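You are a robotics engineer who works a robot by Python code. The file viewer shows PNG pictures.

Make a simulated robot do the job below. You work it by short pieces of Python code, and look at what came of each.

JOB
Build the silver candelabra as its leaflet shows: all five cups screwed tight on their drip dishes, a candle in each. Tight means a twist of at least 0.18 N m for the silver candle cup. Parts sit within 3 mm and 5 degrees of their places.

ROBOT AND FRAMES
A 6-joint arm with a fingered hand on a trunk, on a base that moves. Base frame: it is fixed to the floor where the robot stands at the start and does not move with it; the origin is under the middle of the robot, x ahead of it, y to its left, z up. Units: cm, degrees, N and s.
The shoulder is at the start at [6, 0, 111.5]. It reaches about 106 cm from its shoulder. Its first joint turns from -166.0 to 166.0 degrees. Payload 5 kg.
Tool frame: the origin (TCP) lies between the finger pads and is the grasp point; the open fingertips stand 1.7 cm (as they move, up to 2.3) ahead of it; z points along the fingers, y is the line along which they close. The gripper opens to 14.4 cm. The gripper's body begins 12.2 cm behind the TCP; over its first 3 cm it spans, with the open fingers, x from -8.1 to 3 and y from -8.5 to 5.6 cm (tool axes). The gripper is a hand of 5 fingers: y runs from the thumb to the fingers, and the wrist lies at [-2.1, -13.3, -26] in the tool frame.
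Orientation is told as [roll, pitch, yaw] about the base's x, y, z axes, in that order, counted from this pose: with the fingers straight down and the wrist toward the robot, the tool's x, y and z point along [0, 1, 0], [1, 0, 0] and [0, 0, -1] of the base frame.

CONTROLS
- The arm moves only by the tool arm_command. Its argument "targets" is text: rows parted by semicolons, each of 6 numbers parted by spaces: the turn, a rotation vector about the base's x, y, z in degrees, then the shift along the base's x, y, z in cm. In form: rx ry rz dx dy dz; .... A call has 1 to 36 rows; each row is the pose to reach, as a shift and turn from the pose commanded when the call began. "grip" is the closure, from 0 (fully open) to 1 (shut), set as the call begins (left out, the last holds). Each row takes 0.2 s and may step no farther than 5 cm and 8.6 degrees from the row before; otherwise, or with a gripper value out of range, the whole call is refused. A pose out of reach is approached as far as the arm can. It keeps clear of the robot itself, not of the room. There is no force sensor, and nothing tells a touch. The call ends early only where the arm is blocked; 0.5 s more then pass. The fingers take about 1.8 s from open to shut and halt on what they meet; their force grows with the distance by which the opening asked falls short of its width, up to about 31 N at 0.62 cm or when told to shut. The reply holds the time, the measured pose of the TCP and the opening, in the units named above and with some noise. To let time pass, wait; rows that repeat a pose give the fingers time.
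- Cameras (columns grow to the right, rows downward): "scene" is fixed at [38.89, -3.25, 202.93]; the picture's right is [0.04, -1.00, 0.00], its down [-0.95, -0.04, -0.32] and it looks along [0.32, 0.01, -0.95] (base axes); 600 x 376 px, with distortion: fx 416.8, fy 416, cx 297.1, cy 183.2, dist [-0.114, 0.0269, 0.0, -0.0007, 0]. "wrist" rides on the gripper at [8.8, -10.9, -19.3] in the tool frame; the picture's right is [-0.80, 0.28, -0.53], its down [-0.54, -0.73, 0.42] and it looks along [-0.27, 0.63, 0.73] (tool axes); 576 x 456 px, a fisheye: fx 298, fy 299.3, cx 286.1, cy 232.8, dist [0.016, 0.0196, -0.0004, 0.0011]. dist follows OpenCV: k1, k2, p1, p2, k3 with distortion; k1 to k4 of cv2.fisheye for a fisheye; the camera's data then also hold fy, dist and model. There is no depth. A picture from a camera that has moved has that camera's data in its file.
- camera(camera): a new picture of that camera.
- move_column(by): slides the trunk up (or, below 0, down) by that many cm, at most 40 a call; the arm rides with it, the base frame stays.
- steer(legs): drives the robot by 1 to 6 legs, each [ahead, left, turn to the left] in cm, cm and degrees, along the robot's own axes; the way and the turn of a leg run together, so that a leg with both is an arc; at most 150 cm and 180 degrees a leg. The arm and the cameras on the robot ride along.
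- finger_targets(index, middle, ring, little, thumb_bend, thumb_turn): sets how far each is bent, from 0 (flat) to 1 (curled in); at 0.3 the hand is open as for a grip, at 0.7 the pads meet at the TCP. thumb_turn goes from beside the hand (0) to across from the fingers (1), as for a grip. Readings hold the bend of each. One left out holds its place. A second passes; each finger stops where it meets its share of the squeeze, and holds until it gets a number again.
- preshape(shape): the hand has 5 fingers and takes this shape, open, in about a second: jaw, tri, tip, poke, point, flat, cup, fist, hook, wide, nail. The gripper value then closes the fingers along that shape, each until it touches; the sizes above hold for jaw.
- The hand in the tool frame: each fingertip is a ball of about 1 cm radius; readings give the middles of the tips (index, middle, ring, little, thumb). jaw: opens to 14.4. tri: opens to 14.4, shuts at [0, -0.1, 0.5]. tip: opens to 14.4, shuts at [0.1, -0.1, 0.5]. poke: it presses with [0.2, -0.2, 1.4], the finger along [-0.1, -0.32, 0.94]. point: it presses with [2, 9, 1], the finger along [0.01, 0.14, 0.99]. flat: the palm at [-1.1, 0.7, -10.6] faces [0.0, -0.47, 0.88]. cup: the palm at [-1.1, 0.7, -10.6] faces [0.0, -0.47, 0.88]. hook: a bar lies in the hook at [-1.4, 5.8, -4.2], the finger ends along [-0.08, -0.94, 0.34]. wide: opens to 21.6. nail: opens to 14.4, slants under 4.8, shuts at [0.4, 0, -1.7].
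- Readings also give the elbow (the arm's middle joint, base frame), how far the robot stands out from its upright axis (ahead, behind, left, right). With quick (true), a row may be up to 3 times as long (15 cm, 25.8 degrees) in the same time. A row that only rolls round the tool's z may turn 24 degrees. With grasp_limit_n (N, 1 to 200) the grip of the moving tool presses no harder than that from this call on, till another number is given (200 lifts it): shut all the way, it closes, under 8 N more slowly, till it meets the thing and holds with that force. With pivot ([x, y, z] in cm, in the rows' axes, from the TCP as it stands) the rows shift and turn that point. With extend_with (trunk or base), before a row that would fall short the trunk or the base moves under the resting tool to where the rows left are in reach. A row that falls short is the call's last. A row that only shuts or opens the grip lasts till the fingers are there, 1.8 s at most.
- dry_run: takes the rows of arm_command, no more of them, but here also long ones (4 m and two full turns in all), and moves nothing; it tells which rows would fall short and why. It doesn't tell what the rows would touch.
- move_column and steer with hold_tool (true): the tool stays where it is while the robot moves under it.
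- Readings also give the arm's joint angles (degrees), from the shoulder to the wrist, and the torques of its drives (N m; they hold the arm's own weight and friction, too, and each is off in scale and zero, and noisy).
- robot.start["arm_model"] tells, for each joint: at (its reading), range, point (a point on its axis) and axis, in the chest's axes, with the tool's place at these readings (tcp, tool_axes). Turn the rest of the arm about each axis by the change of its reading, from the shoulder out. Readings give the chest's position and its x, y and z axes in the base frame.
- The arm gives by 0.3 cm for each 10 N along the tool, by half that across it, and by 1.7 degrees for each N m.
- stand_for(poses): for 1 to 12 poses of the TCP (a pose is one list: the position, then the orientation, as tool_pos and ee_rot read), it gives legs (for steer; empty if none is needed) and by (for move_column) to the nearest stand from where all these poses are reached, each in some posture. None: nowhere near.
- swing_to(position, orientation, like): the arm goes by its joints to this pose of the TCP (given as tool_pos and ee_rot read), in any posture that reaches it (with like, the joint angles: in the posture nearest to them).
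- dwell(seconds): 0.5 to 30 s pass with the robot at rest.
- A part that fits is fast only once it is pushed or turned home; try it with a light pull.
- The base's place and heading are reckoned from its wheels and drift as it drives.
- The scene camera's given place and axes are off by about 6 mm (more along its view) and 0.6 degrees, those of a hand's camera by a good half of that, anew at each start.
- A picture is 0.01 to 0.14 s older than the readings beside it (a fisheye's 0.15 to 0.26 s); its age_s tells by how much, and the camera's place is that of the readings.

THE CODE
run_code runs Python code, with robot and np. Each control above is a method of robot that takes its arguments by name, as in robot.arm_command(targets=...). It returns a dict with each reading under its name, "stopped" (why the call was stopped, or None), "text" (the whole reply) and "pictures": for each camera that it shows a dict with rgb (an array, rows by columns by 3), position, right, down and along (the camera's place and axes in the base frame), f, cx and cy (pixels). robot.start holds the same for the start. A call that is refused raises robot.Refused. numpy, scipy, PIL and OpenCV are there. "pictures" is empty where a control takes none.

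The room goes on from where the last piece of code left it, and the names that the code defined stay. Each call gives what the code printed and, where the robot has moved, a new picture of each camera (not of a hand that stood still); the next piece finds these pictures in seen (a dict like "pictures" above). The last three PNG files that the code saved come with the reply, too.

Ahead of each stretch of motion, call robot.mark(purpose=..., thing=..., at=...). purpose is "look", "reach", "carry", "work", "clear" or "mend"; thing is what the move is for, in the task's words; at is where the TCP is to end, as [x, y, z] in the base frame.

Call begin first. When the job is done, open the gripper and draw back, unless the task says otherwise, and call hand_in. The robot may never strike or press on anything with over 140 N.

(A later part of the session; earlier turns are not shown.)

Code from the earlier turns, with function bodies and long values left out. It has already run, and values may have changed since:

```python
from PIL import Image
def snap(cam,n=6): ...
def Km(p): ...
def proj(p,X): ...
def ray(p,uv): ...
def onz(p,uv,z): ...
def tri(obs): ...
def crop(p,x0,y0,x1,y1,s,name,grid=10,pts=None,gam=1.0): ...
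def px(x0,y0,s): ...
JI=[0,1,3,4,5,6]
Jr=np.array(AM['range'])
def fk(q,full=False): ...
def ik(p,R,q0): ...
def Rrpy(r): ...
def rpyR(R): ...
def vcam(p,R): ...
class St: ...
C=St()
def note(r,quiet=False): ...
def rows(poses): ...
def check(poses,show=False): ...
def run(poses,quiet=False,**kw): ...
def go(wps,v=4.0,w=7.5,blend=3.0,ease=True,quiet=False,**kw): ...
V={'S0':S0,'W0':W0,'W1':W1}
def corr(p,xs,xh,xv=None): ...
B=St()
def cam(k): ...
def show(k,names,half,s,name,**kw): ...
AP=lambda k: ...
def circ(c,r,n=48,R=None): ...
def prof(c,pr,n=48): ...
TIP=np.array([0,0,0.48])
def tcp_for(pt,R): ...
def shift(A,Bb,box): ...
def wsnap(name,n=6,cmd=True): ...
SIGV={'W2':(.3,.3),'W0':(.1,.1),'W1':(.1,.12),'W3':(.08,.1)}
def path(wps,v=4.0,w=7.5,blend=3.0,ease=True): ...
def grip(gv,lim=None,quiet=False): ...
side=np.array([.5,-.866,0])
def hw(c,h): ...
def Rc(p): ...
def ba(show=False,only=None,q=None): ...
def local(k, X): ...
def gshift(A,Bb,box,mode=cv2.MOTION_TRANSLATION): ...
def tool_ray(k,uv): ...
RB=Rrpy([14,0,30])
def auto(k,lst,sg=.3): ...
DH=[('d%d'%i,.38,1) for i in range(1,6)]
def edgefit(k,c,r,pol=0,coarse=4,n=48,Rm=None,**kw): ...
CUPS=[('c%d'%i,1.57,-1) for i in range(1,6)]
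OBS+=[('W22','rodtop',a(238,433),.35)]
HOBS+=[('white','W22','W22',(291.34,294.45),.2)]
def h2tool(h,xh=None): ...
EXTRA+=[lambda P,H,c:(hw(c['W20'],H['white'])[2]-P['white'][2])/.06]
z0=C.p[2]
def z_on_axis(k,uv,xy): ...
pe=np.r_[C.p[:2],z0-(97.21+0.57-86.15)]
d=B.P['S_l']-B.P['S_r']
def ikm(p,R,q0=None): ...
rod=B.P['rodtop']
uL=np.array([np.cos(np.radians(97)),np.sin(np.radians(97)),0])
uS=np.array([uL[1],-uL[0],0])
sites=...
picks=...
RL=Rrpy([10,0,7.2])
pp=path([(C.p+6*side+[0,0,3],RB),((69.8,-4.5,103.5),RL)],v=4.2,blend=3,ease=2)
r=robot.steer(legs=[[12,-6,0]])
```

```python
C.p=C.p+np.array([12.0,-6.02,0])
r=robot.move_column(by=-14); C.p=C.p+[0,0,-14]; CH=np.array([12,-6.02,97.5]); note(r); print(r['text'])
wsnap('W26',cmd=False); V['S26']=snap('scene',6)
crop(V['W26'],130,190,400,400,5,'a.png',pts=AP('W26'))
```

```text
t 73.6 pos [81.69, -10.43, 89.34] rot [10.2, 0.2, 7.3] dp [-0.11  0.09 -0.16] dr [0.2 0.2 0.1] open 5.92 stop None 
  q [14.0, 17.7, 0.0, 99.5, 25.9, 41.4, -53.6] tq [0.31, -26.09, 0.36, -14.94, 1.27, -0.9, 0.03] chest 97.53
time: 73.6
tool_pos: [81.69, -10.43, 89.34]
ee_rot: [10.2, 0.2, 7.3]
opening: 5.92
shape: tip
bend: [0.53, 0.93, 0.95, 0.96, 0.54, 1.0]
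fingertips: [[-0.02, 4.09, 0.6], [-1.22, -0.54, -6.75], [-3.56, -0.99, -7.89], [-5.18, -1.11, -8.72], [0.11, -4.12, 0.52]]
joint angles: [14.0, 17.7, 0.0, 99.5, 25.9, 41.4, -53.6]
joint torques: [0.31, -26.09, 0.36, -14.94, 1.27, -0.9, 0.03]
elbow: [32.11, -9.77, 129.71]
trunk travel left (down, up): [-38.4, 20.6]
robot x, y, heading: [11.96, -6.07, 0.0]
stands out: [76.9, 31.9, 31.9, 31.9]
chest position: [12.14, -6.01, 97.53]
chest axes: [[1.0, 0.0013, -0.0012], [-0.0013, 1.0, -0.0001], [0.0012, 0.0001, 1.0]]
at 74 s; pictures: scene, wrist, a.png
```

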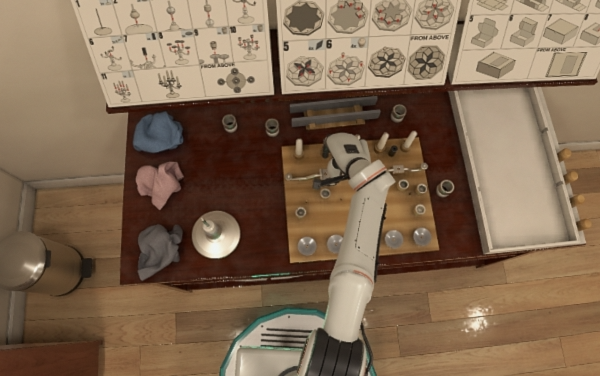

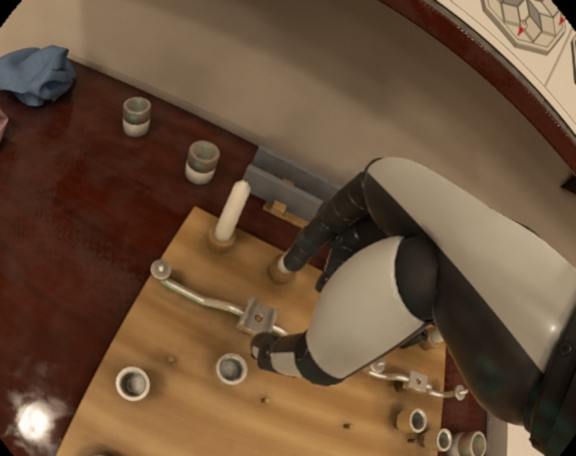

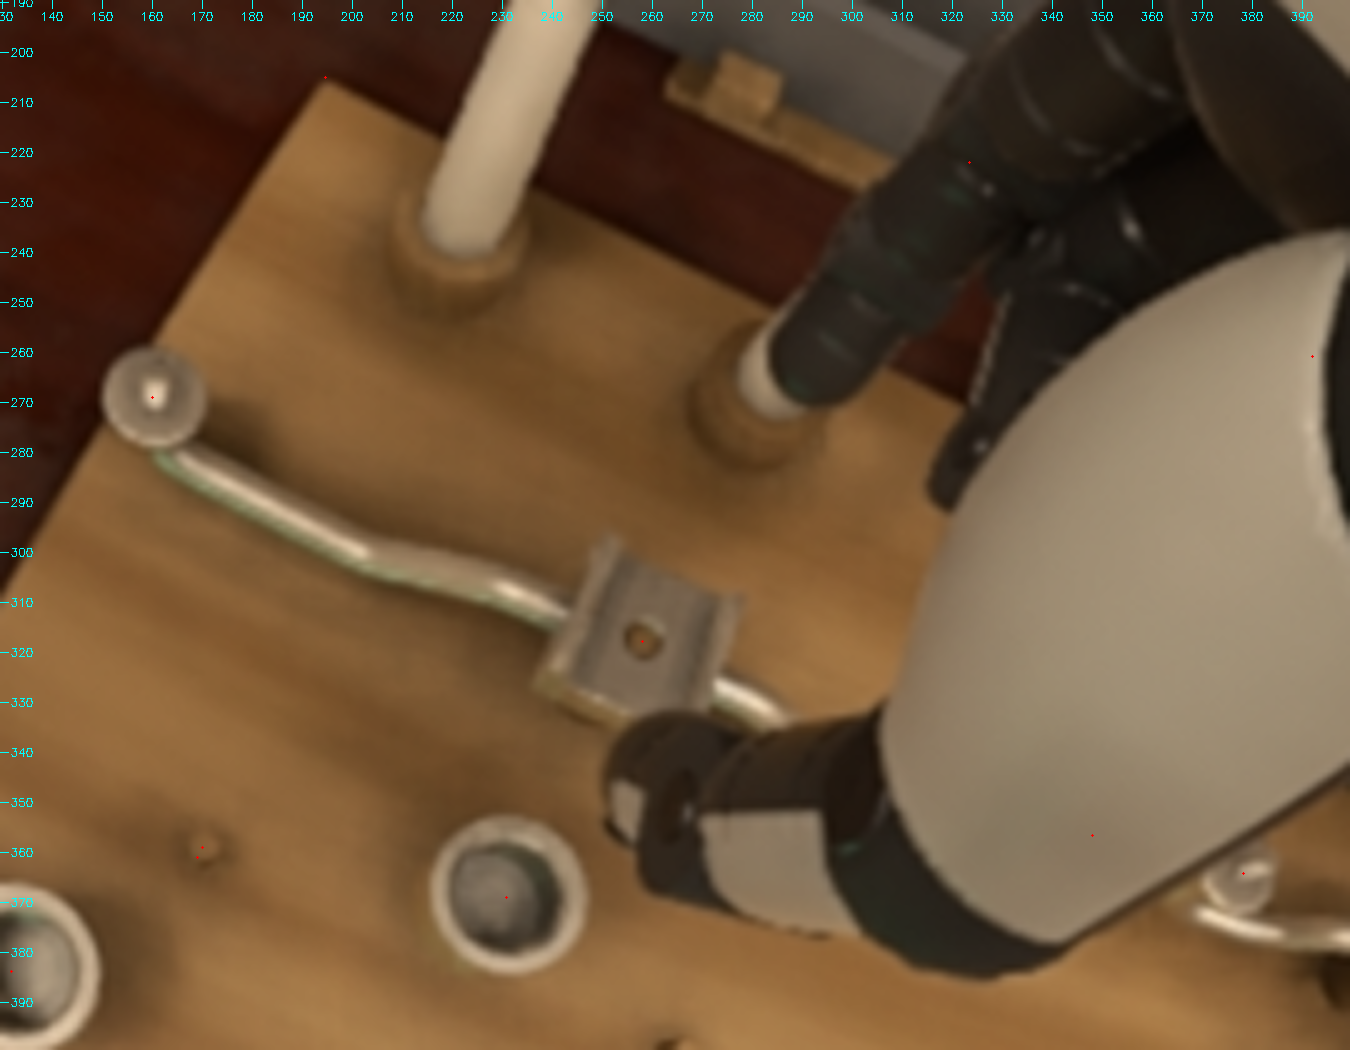

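```python
a=px(130,190,5); SIGV['W26']=(.15,.15)
OBS+=[('W26','L_l',a(155,395),.4),('W26','L_c',a(643,639),.3),('W26','bBL',a(327,79),.5)]
auto('W26',CUPS)
ba(only=['L_c','L_l','L_r','c2']); print(B.xv['W26'].round(2))
def box(c,ax,hx,hy,z0,z1,n=12):
    u=np.array([np.cos(np.radians(ax)),np.sin(np.radians(ax)),0]); v=np.array([u[1],-u[0],0]); out=[]
    cs=[(1,1),(1,-1),(-1,-1),(-1,1)]
    for i in range(4):
        a_=c+u*hx*cs[i][0]+v*hy*cs[i][1]; b_=c+u*hx*cs[(i+1)%4][0]+v*hy*cs[(i+1)%4][1]
        for z in (z0,z1): out+= [a_+(b_-a_)*t+[0,0,z] for t in np.linspace(0,1,n)]
        out+=[a_+[0,0,z] for z in np.linspace(z0,z1,5)]
    return np.array(out)
def tile(views,c,half,s,pts,name,gam=1):
    ims=[]
    for k in views:
        u=proj(cam(k),c)[0].astype(int); x0=min(max(u[0]-half,0),V[k]['rgb'].shape[1]-2*half); y0=min(max(u[1]-half,0),V[k]['rgb'].shape[0]-2*half)
        ims.append(crop(V[k],x0,y0,x0+2*half,y0+2*half,s,None,pts=None if pts is None else proj(cam(k),pts),gam=gam))
    Image.fromarray(np.hstack(ims)).save(name)
tile(['W5','W13','W26'],B.P['L_c'],28,9,box(B.P['L_c'],97.2,1.7,1.6,0,-1.2),'a.png')
tile(['W26','W5','W22'],B.P['S_c'],22,11,box(B.P['S_c'],97.2,1.6,1.2,0,-1.2),'b.png')
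```

```text
c1 [ 0.7 -0.5] [ 0.99  0.09 48.  ] True
   c2 [ 0.7 -0.7] [ 0.99  0.11 48.  ] True
   c3 [-0.3 -0.5] [ 1.    0.12 48.  ] True
   c4 [-0.3 -0.5] [ 1.01  0.09 48.  ] True
xs [ 0.15  0.02  0.47 -0.19  0.13 -0.57] xh [-0.07 -0.11  0.09  0.12  0.04  0.12] sd [0.08 0.11 0.15 0.09 0.08 0.07] rms 0.37
L_c [ 82.79 -10.47  80.72] [0.11 0.08 0.2 ]
L_l [81.32  0.9  80.59] [0.11 0.09 0.2 ]
L_r [ 84.2  -21.89  80.73] [0.14 0.1  0.23]
c2 [ 76.6  -10.59  80.6 ] [0.09 0.08 0.2 ]
[-0.08  0.03  0.06 -0.02 -0.01 -0.01]
at 74 s; pictures: a.png, b.png
```

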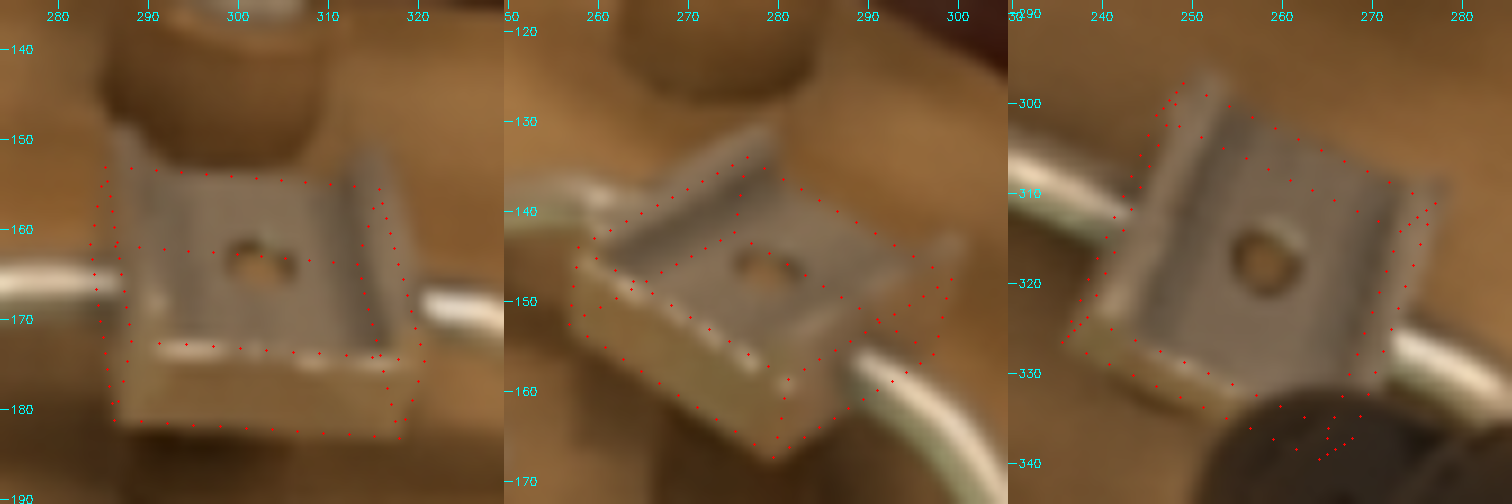

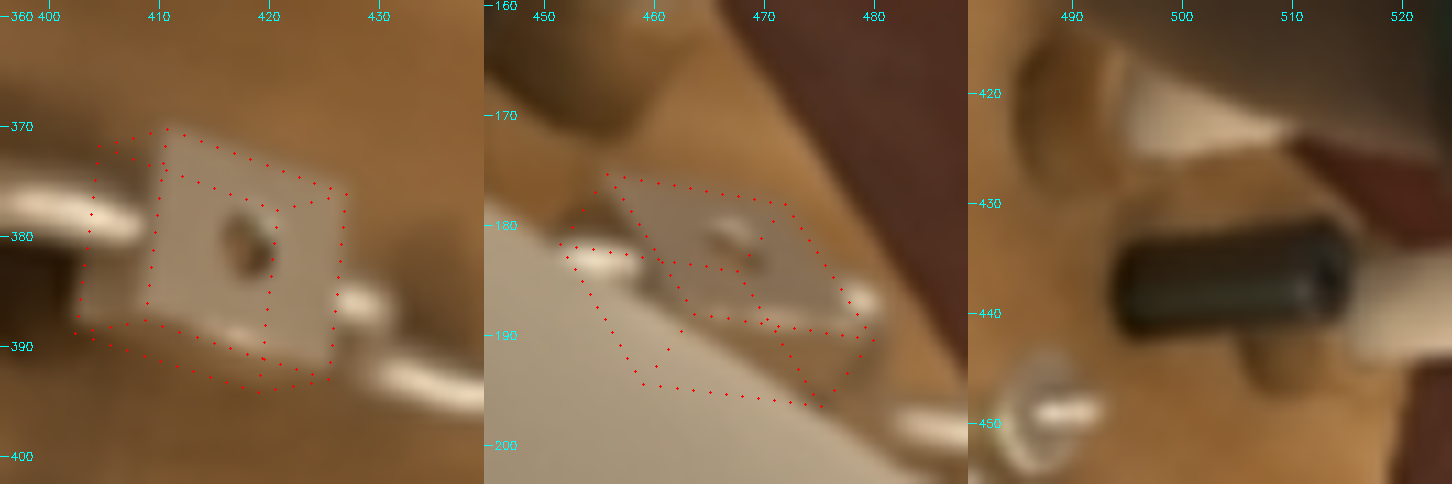

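```python
lc=local('W26',B.P['L_c']); print(lc)
lc=(lc+B.P['L_c'])/2
g=tcp_for(lc+[0.08,0,-0.58],RL)
robot.mark(purpose='reach',thing='long arm of the candelabra',at=g.tolist())
r=go([(g+[0,0,4.5],RL),(g,RL)],v=[2.5,1.8],blend=1.5,grip=0.715); print(r['fingertips'])
wsnap('W27')
tile(['W27'],B.P['L_c'],60,8,np.vstack([box(B.P['L_c'],97.2,1.6,1.6,0,-1.2),V['W27']['tp']+V['W27']['tR']@TIP+[0,0,.58]]),'a.png')
```

```text
[ 82.95378649 -10.54353277  80.83086047]
t 75.5 pos [82.69, -10.48, 80.59] rot [10.1, 0.3, 7.5] dp [-0.27  0.11 -0.08] dr [0.1 0.3 0.3] open 4.02 stop None 
  q [13.8, 25.6, 0.0, 101.7, 39.2, 32.4, -63.9] tq [0.78, -28.67, 0.59, -14.18, 0.99, -0.4, 0.08] chest 97.52
[[-0.01, 3.17, 0.55], [-1.22, -0.58, -6.7], [-3.5, -1.03, -7.78], [-5.23, -1.08, -8.69], [0.03, -3.2, 0.54]]
at 76 s; pictures: scene, wrist, a.png
```

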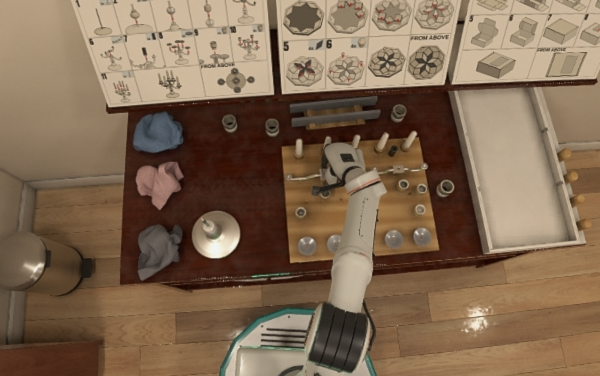

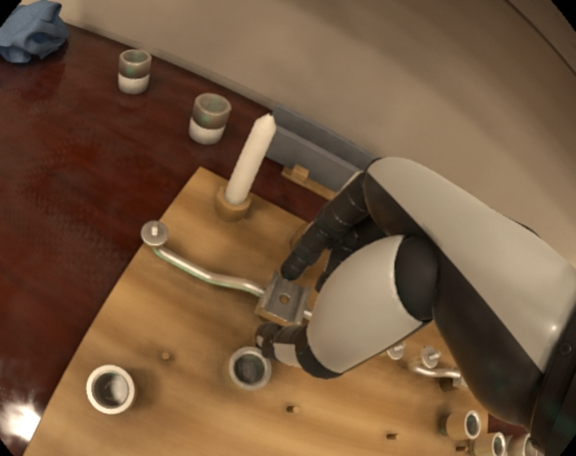

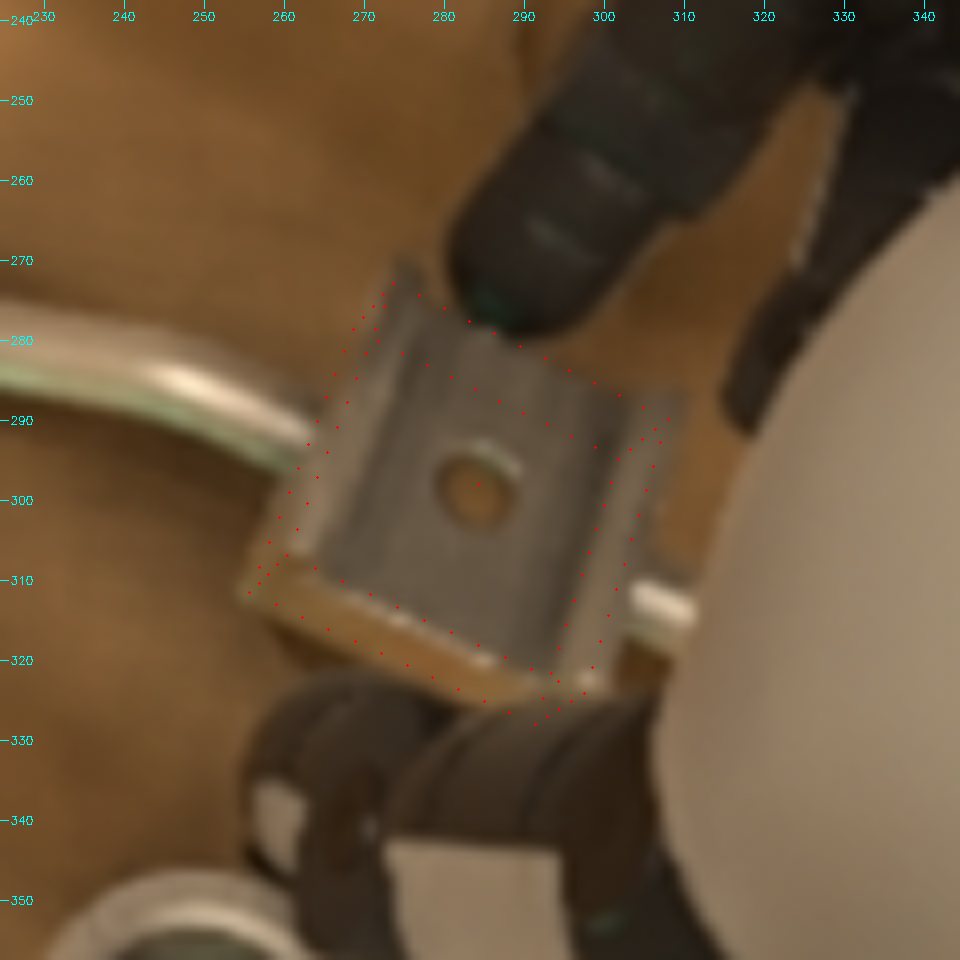

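```python
SIGV['W27']=(.12,.12); auto('W27',CUPS+[('L_l',1.0,0)])
OBS+=[('W27','L_c',tuple(edgefit('W27',B.P['L_c'],.4,0,coarse=1.5,chan=[1,0,-1.2])[0]),.4)]; print(OBS[-1])
r=grip(1.0,20); print(r['fingertips'])
robot.mark(purpose='carry',thing='long arm of the candelabra',at=[63,22.2,90.4])
tgt=tcp_for(rod+2.0*uS-3.0*uL+[0,0,1.5],RL)
pp=path([(C.p+[0,0,2],RL),(C.p+[-1,0,8],RL),((74,6,98),RL),(tgt+1.5*uS-2*uL,RL),(tgt,RL)],v=[1,3,4,4,4],blend=2); check(pp,True)
r=run(pp); print(r['fingertips'])
wsnap('W28'); V['S28']=snap('scene',6)
crop(V['W28'],130,210,340,370,6.5,'a.png',pts=AP('W28'))
crop(V['S28'],150,180,270,270,9,'b.png')
```

```text
c1 [0.2 0.1] [ 0.99  0.08 48.  ] True
   c2 [-0.5 -0.2] [ 0.99  0.16 45.  ] True
   c3 [-1.3 -0.7] [ 0.99  0.14 48.  ] True
   L_l [-0.3  0.9] [ 1.12  0.14 44.  ] False
('W27', 'L_c', (np.float64(284.0651423929395), np.float64(299.0267887587029)), 0.4)
t 76.8 pos [82.68, -10.46, 80.57] rot [10.2, 0.2, 7.3] dp [-0.28  0.13 -0.1 ] dr [0.2 0.2 0.1] open 2.84 stop None 
  q [13.8, 25.6, 0.0, 101.8, 39.3, 32.4, -63.9] tq [0.49, -29.3, 0.02, -14.56, 1.15, -0.52, 0.05] chest 97.52
[[0.11, 2.4, 0.54], [-1.27, -0.58, -7.56], [-3.5, -0.99, -8.62], [-5.08, -0.98, -9.38], [-0.02, -2.41, 0.4]]
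check: rows 18 max step 8.6 end [-26.  -9.   0. 116. -17.  40.  16.] min|J6| 33.0 ok
t 81.4 pos [65.2, 19.38, 99.11] rot [9.9, 0.1, 7.4] dp [-0.02 -0.01 -0.07] dr [-0.1  0.1  0.2] open 2.68 stop None 
  q [-26.0, -8.8, 0.0, 116.4, -16.5, 40.3, 15.5] tq [0.67, -17.47, 0.2, -17.87, -0.24, -2.31, 0.05] chest 97.52
[[0.11, 2.4, 0.54], [-1.2, -0.32, -8.29], [-3.65, -0.6, -9.26], [-5.3, -0.75, -9.97], [-0.02, -2.41, 0.4]]
at 81 s; pictures: scene, wrist, a.png, b.png
```

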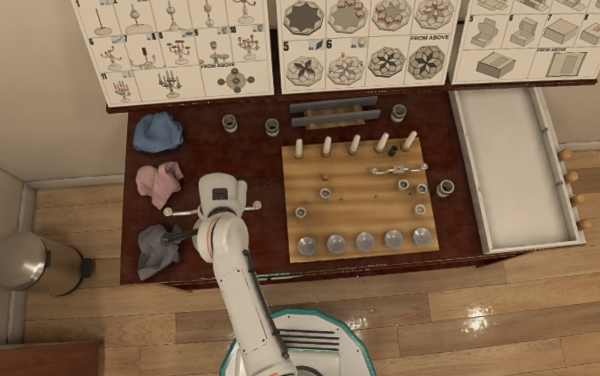

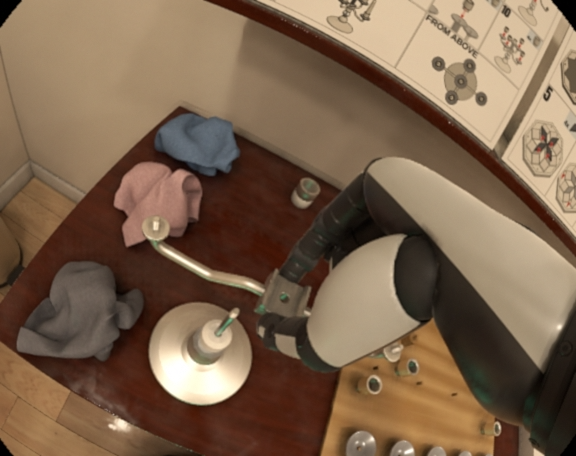

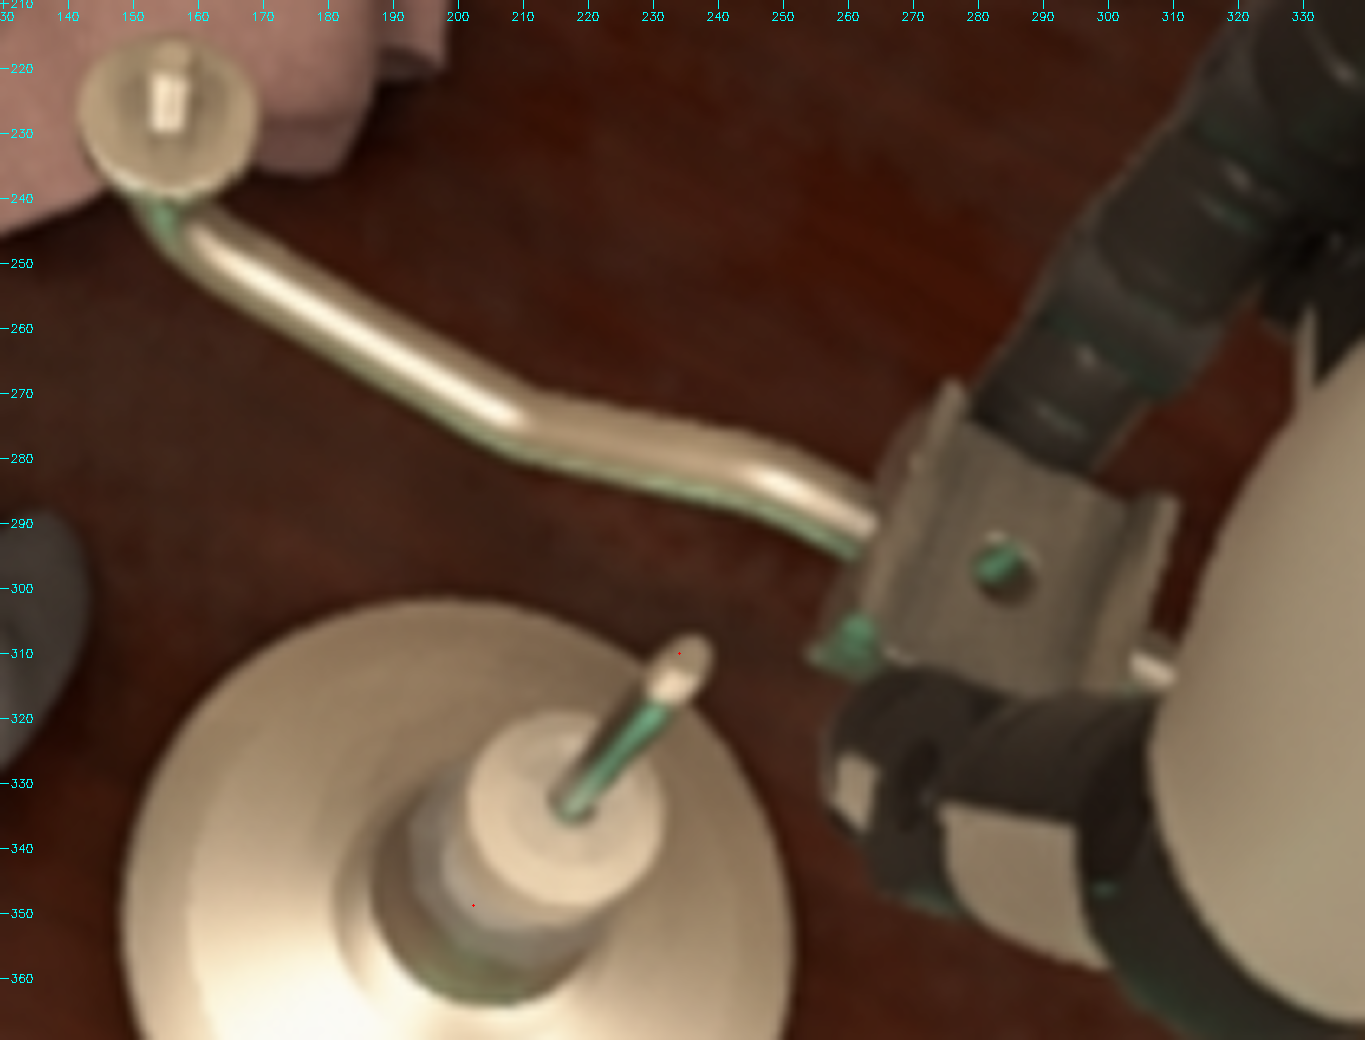

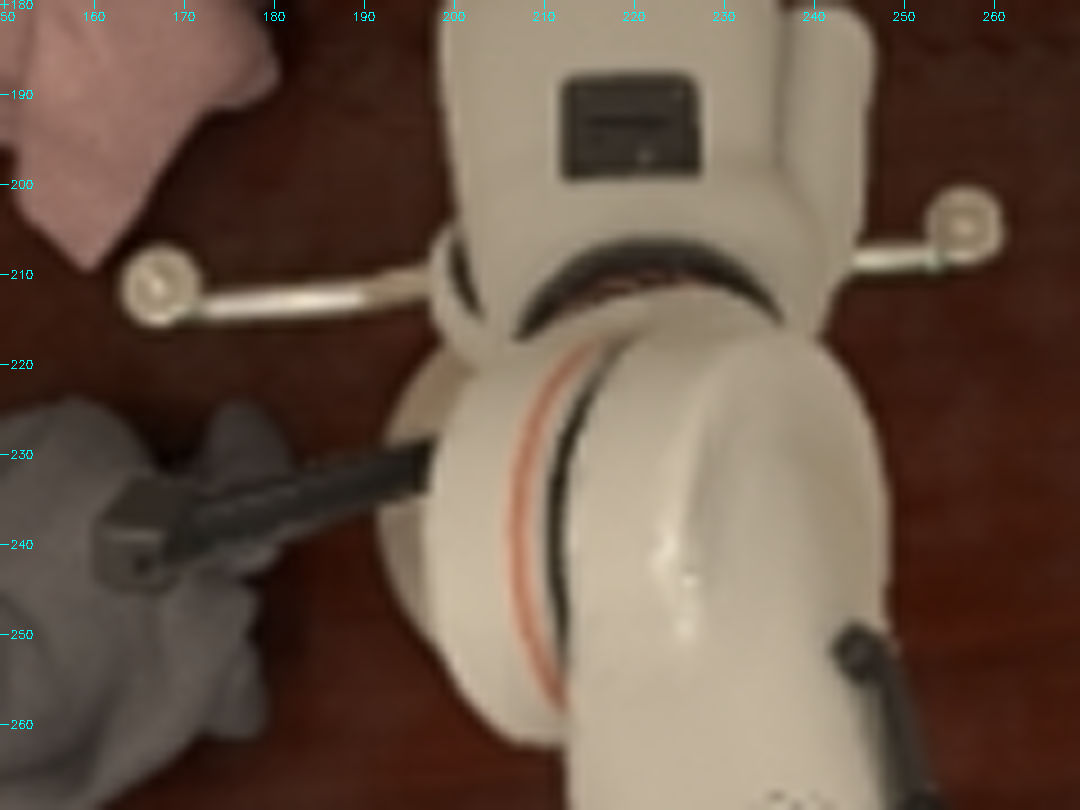

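```python
a=px(130,210,6.5); b=px(150,180,9)
crop(V['W28'],225,282,300,325,18,'a.png',grid=5)
SIGV['W28']=(.15,.15)
OBS+=[('W28','rodtop',a(690,655),.35)]
auto('W28',CUPS[:2]+DH)
c28=cam('W28')
B.H['Lc']=Rc(cam('W27')).T@(B.P['L_c']-cam('W27')['position']); B.H['Ll']=Rc(cam('W27')).T@(B.P['L_l']-cam('W27')['position']); B.H['Lr']=Rc(cam('W27')).T@(B.P['L_r']-cam('W27')['position'])
uc=edgefit('W28',hw(c28,B.H['Lc']),.4,0); print(uc)
ul=edgefit('W28',onz(c28,a(170,117),99.8),1.1,0,coarse=2); print(ul, edgefit('W27',B.P['L_l'],1.1,0))
sl=edgefit('S28',onz(cam('S28'),b(160,286),99.8),1.1,-1,coarse=1); sr=edgefit('S28',onz(cam('S28'),b(965,225),99.),1.1,-1,coarse=1); print(sl,sr)
HOBS+=[('Lc','W28','W28',tuple(uc[0]),.3),('Ll','W28','W28',tuple(ul[0]),.3),('Ll','W28','S28',tuple(sl[0]),.25),('Lr','W28','S28',tuple(sr[0]),.25)]
nE=len(EXTRA)
EXTRA+=[lambda P,H,c:(hw(c['W27'],H['Lc'])[2]-P['L_c'][2])/.1, lambda P,H,c:(np.linalg.norm(H['Ll']-H['Lr'])-22.98)/.05, lambda P,H,c:(hw(c['W28'],(H['Ll']+H['Lr'])/2)-hw(c['W28'],H['Lc'])-[0,0,-.05])/[.05,.05,.1]]
dv=ba(only=['rodtop'],q=lambda P,H,c:np.r_[P['rodtop']-hw(c['W28'],H['Lc']),hw(c['W28'],H['Ll'])-hw(c['W28'],H['Lr'])])
print(B.xv['W28'].round(2),[h2tool(B.H[n]).round(2) for n in ['Lc','Ll','Lr']],np.degrees(np.arcsin(dv[5]/23)),np.degrees(np.arctan2(dv[4],dv[3])))
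```

```text
c1 [ 0.9 -0.5] [ 1.    0.14 48.  ] True
   c2 [ 0.7 -0.1] [ 1.01  0.18 37.  ] True
(array([283.78829028, 297.94940756]), np.float64(1.0006527061020765), np.float64(0.214025093827663), 41)
(array([155.41340327, 227.58254228]), np.float64(0.9695079142483655), np.float64(0.2553902504070268), 39) (array([154.45265602, 232.38173553]), np.float64(1.020030493255091), np.float64(0.14939555108495012), 43)
(array([167.30661175, 211.30173746]), np.float64(1.0257581202208073), np.float64(0.12007601508767138), 48) (array([256.62149099, 204.58428188]), np.float64(1.0245761011744003), np.float64(0.13592106228237547), 44)
xs [ 0.17  0.02  0.35 -0.19  0.12 -0.56] xh [-0.06 -0.1   0.1   0.09  0.02  0.12] sd [0.08 0.11 0.14 0.08 0.08 0.07] rms 0.4
rodtop [62.84 22.18 97.25] [0.09 0.08 0.18]
query [-2.482  2.732 -1.537 -3.555 22.587  2.173] sd [0.083 0.041 0.167 0.238 0.118 0.661]
[-0.    0.08 -0.1   0.01  0.06  0.01] [array([-0.02,  0.16,  0.23]), array([11.34, -0.12,  1.14]), array([-11.55,   0.52,  -0.65])] 5.420298168582438 98.94561778335486
at 81 s; pictures: a.png
```

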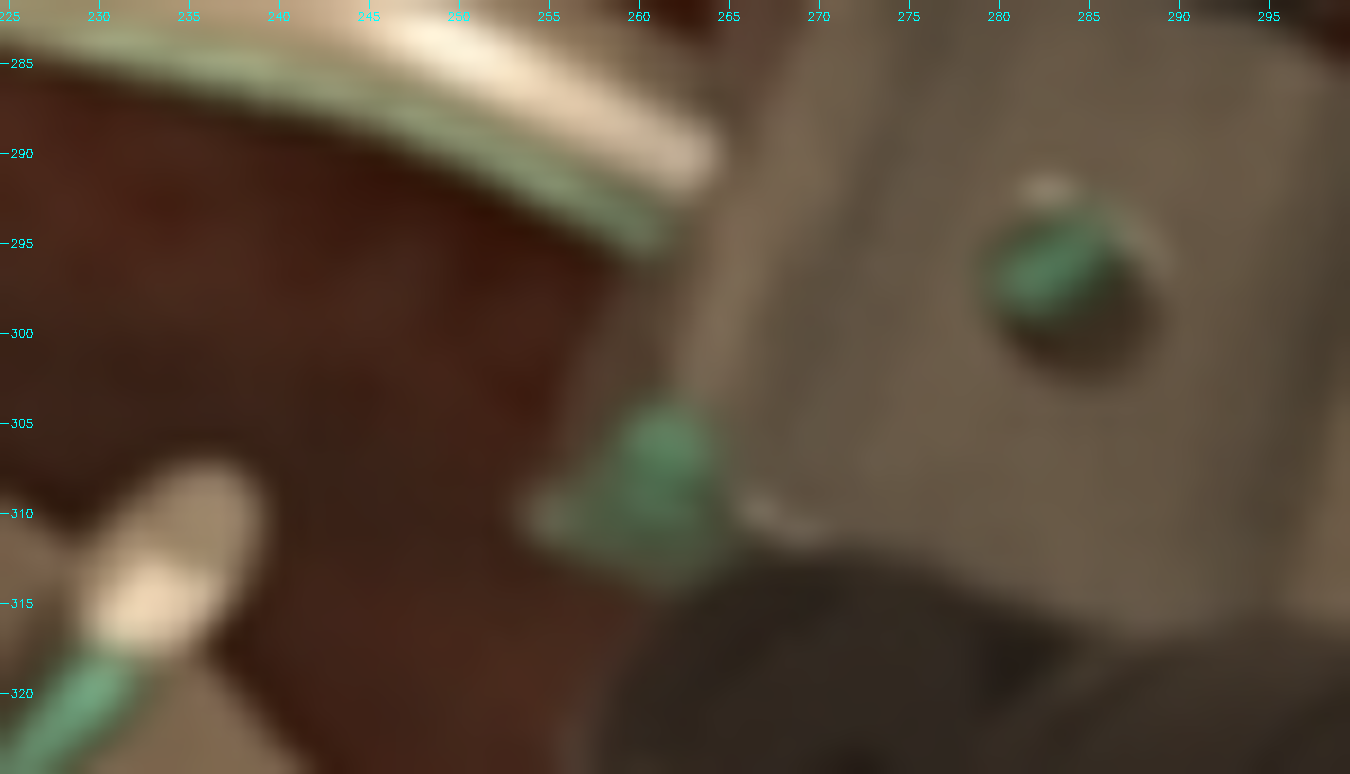

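```python
HOBS[:]=[o for o in HOBS if o[0] not in('Ll','Lr')]; del EXTRA[nE+1:]
HOBS[-1]=('Lc','W28','W28',(284.0,297.6),.3)
dv=ba(only=['rodtop'],q=lambda P,H,c:P['rodtop']-hw(c['W28'],H['Lc']))
print(B.xv['W28'].round(2),h2tool(B.H['Lc']).round(2),z_on_axis('W28',a(572,803),B.P['rodtop']))
```

```text
xs [ 0.13 -0.    0.47 -0.2   0.14 -0.57] xh [-0.06 -0.12  0.07  0.1   0.04  0.13] sd [0.08 0.11 0.14 0.08 0.08 0.07] rms 0.38
rodtop [62.86 22.19 97.24] [0.09 0.08 0.18]
query [-2.307  2.65  -1.924] sd [0.1   0.045 0.192]
[-0.04  0.1  -0.    0.04  0.05 -0.  ] [ 0.1   0.05 -0.03] (np.float64(89.06), np.float64(0.67))
at 81 s; pictures: none, as the robot has not moved
```

```python
p_al=C.p+[-2.31,2.63,0]; z0=C.p[2]
r=go([(p_al,RL),(p_al+[0,0,-1.6],RL)],v=[2,0.5],blend=0)
wsnap('W29')
print(gshift(V['W28'],V['W29'],(268,275,305,310)),gshift(V['W28'],V['W29'],(148,216,164,240)),r['fingertips'])
crop(V['W29'],130,210,340,370,6.5,'a.png',pts=AP('W29'))
```

```text
t 83.3 pos [62.93, 22.17, 97.59] rot [9.9, 0.2, 7.2] dp [0.02 0.15 0.01] dr [-0.1  0.2  0. ] open 2.69 stop None 
  q [-31.3, -9.5, 0.0, 119.3, -22.2, 38.7, 25.5] tq [1.04, -17.24, 0.14, -17.57, -0.64, -2.39, 0.08] chest 97.52
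(array([0.63, 0.  ], dtype=float32), 0.91) (array([-1.7 ,  4.05], dtype=float32), 0.98) [[0.11, 2.4, 0.54], [-1.2, -0.32, -8.29], [-3.65, -0.6, -9.26], [-5.3, -0.75, -9.97], [-0.02, -2.41, 0.4]]
at 83 s; pictures: scene, wrist, a.png
```

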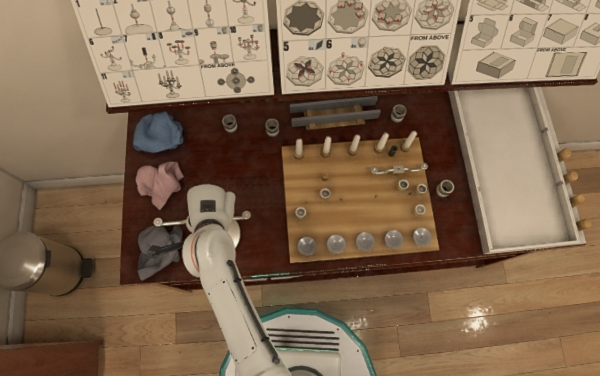

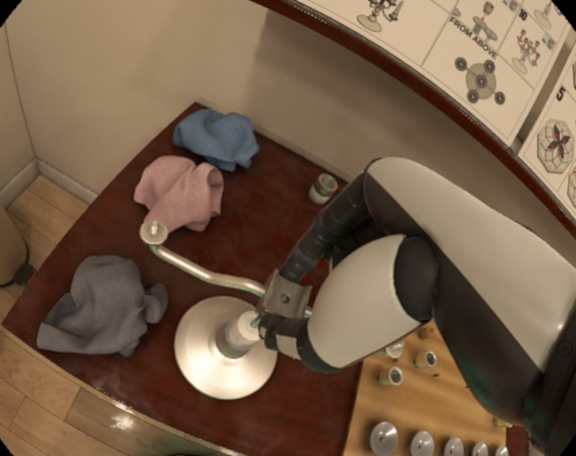

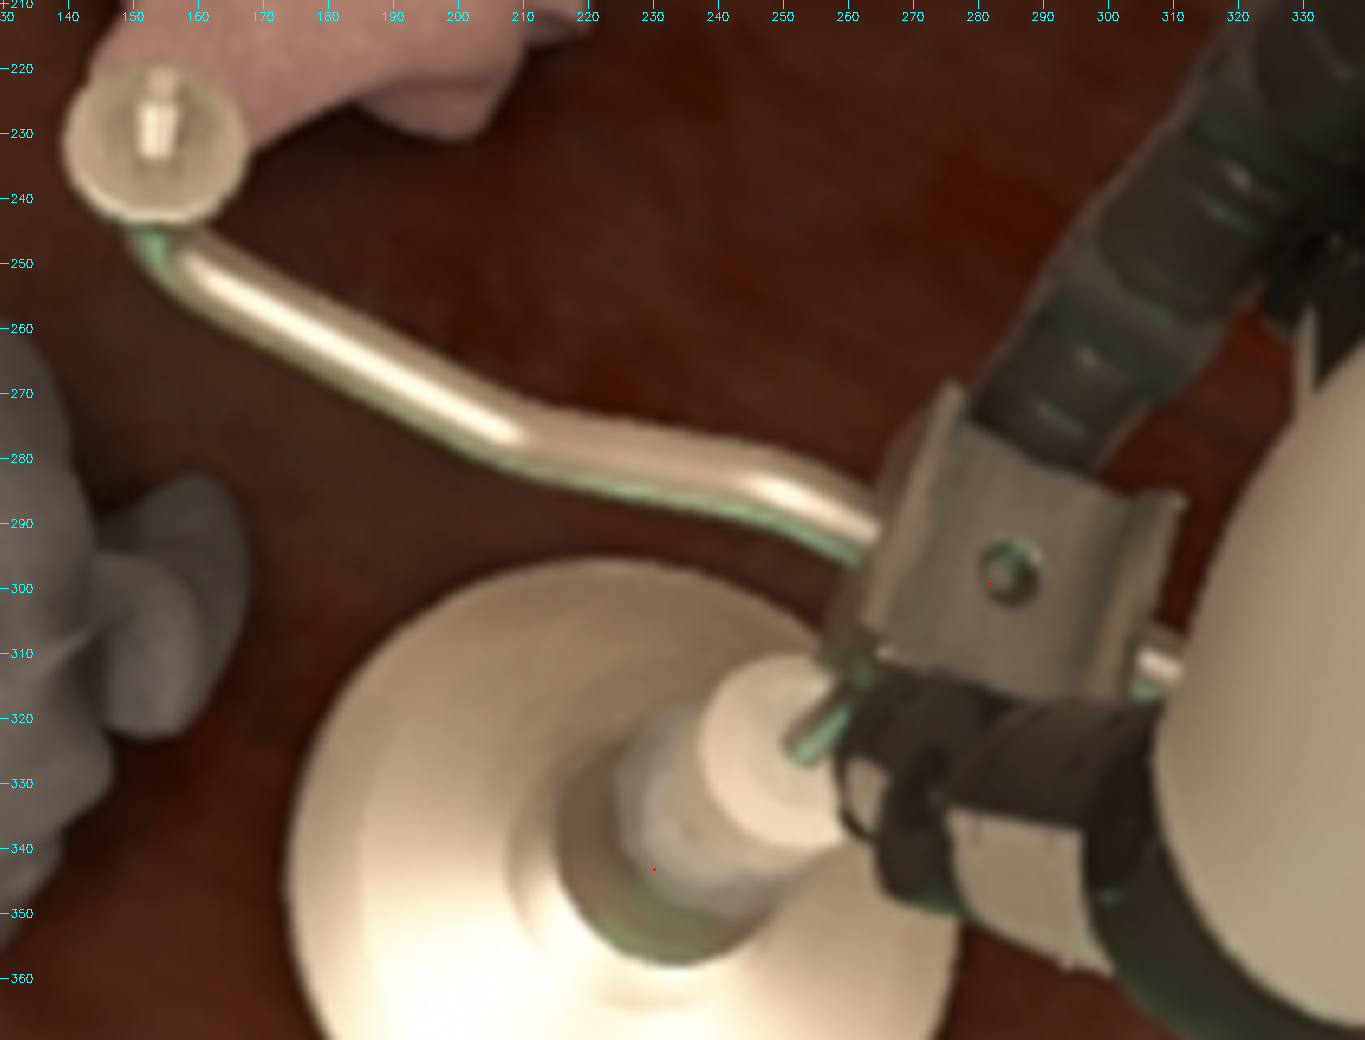

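```python
pe=np.r_[(C.p-0.08*uL)[:2],z0-8.7]
r=go([(np.r_[pe[:2],C.p[2]-1.5],RL),(pe,RL)],v=[1.0,1.6],blend=0)
wsnap('W30')
robot.mark(purpose='clear',thing='long arm of the candelabra',at=(C.p+[0,-3,9]).tolist())
r=grip(0.66)
wsnap('W31'); V['S31']=snap('scene',6)
crop(V['W30'],130,200,345,370,6,'a.png',pts=AP('W30')); crop(V['W31'],130,200,345,370,6,'b.png',pts=AP('W31'))
```

```text
t 85.5 pos [62.78, 22.02, 90.38] rot [9.9, 0.2, 7.2] dp [-0.14  0.08 -0.1 ] dr [-0.1  0.2  0. ] open 2.69 stop None 
  q [-31.2, -5.5, 0.0, 125.9, -24.1, 26.6, 34.4] tq [0.61, -17.53, 0.17, -15.31, -0.68, -2.16, 0.04] chest 97.52
t 87.0 pos [62.75, 22.0, 90.41] rot [9.9, 0.2, 7.2] dp [-0.17  0.06 -0.07] dr [-0.1  0.2  0. ] open 4.67 stop None 
  q [-31.2, -5.5, 0.0, 125.9, -24.0, 26.7, 34.3] tq [0.63, -16.69, 0.3, -15.32, -0.51, -2.07, 0.05] chest 97.52
at 87 s; pictures: scene, wrist, a.png, b.png
```

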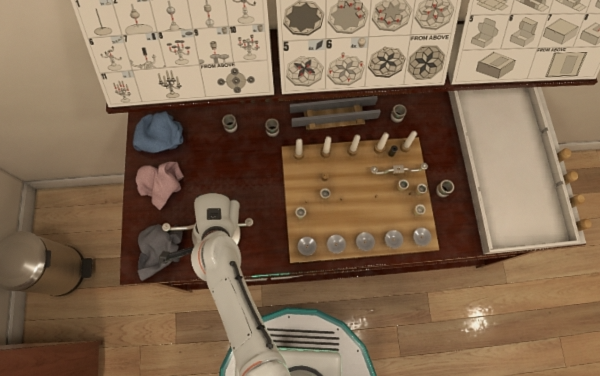

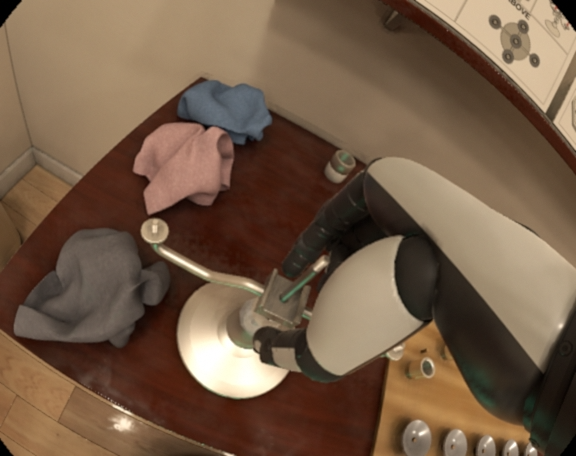

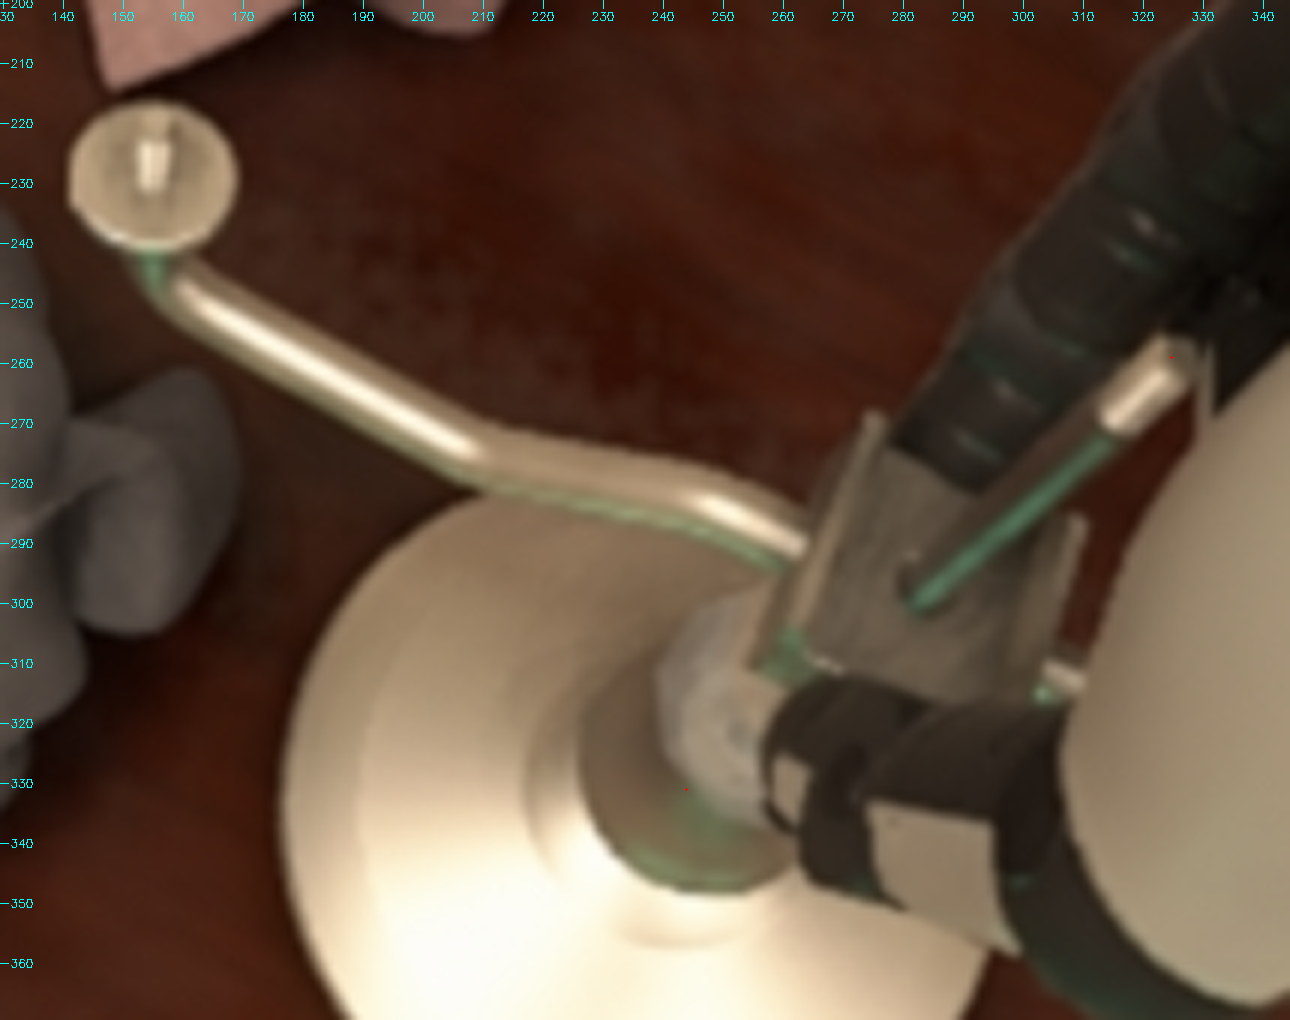

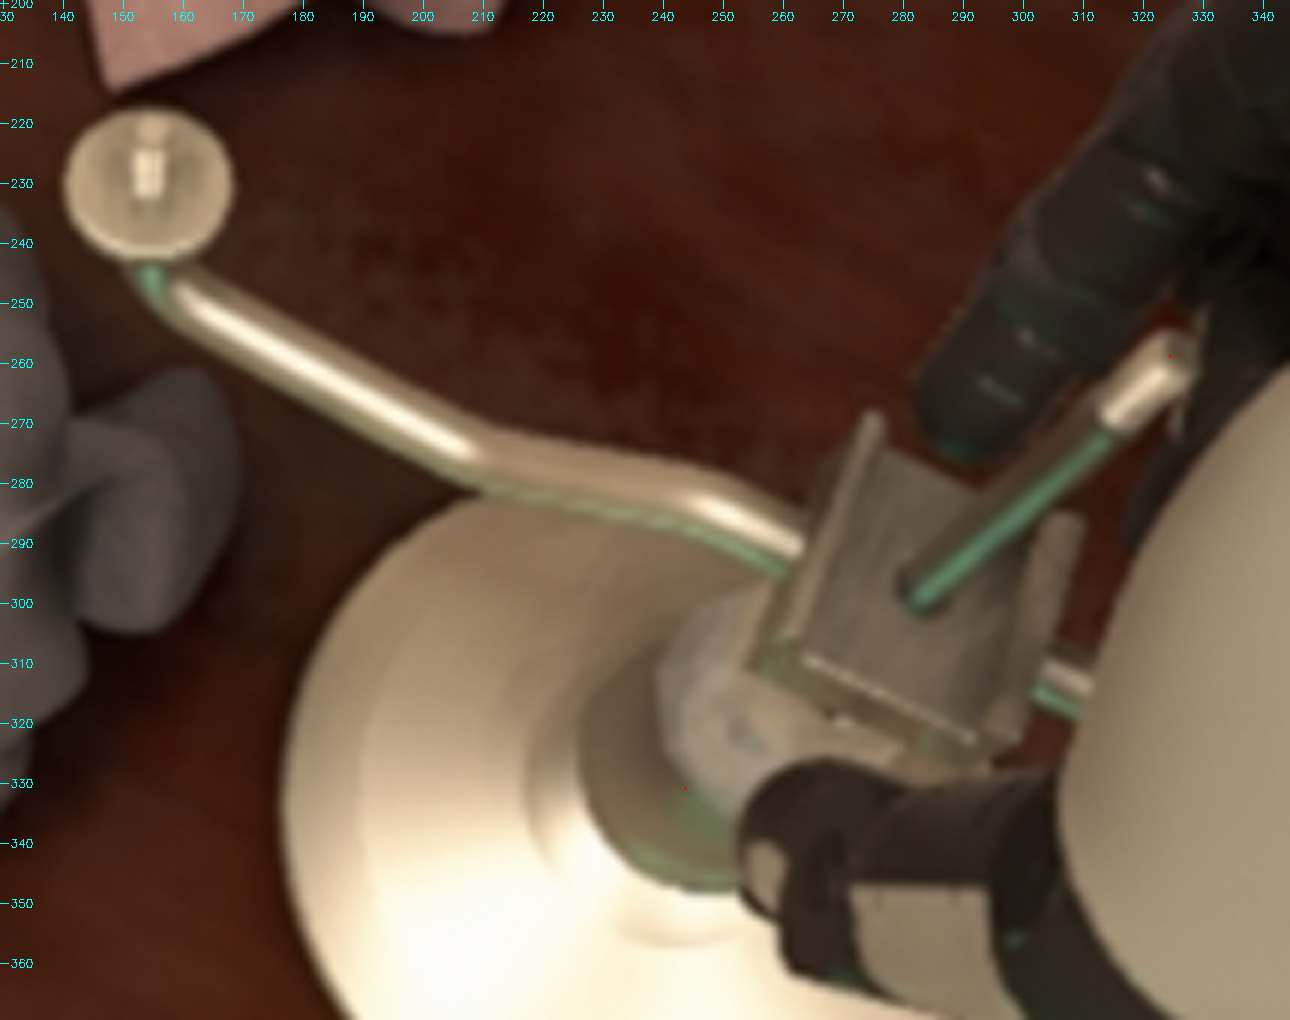

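```python
OBS+=[('W26','S_c',px(396,359,11)(247,246),.5)] if False else []
g=tcp_for(B.P['S_c']+[0,0,-.3],RL)
robot.mark(purpose='reach',thing='short arm of the candelabra',at=g.tolist())
pp=path([(C.p-4*uL+[0,0,4.5],RL),((74,-8,95),RL),(g+[-1,1,8.5],RL),(g+[0,0,6],RL)],v=4.2,blend=3); check(pp,True)
r=run(pp,grip=0.75)
wsnap('W32'); V['S32']=snap('scene',8); SIGV['W32']=(.12,.12)
auto('W32',CUPS)
crop(V['W32'],160,250,400,420,6,'a.png',pts=AP('W32'))
crop(V['S32'],150,190,270,270,10,'b.png')
```

```text
check: rows 20 max step 11.9 end [ 33.  40.   0.  69.  22.  61. -72.] min|J6| 29.0 ok
t 91.9 pos [85.61, -33.41, 86.76] rot [10.0, 0.2, 7.2] dp [-0.09  0.11 -0.11] dr [-0.   0.2 -0. ] open 3.24 stop None 
  q [33.0, 39.8, 0.0, 69.7, 22.1, 61.3, -72.6] tq [0.95, -34.51, -0.29, -15.26, 1.82, -0.14, 0.06] chest 97.47
   c2 [-0.3 -1.6] [ 0.99  0.09 48.  ] True
   c3 [-0.4 -1.2] [ 1.    0.14 46.  ] True
   c4 [-0.5 -1. ] [ 1.    0.13 48.  ] True
at 92 s; pictures: scene, wrist, a.png, b.png
```

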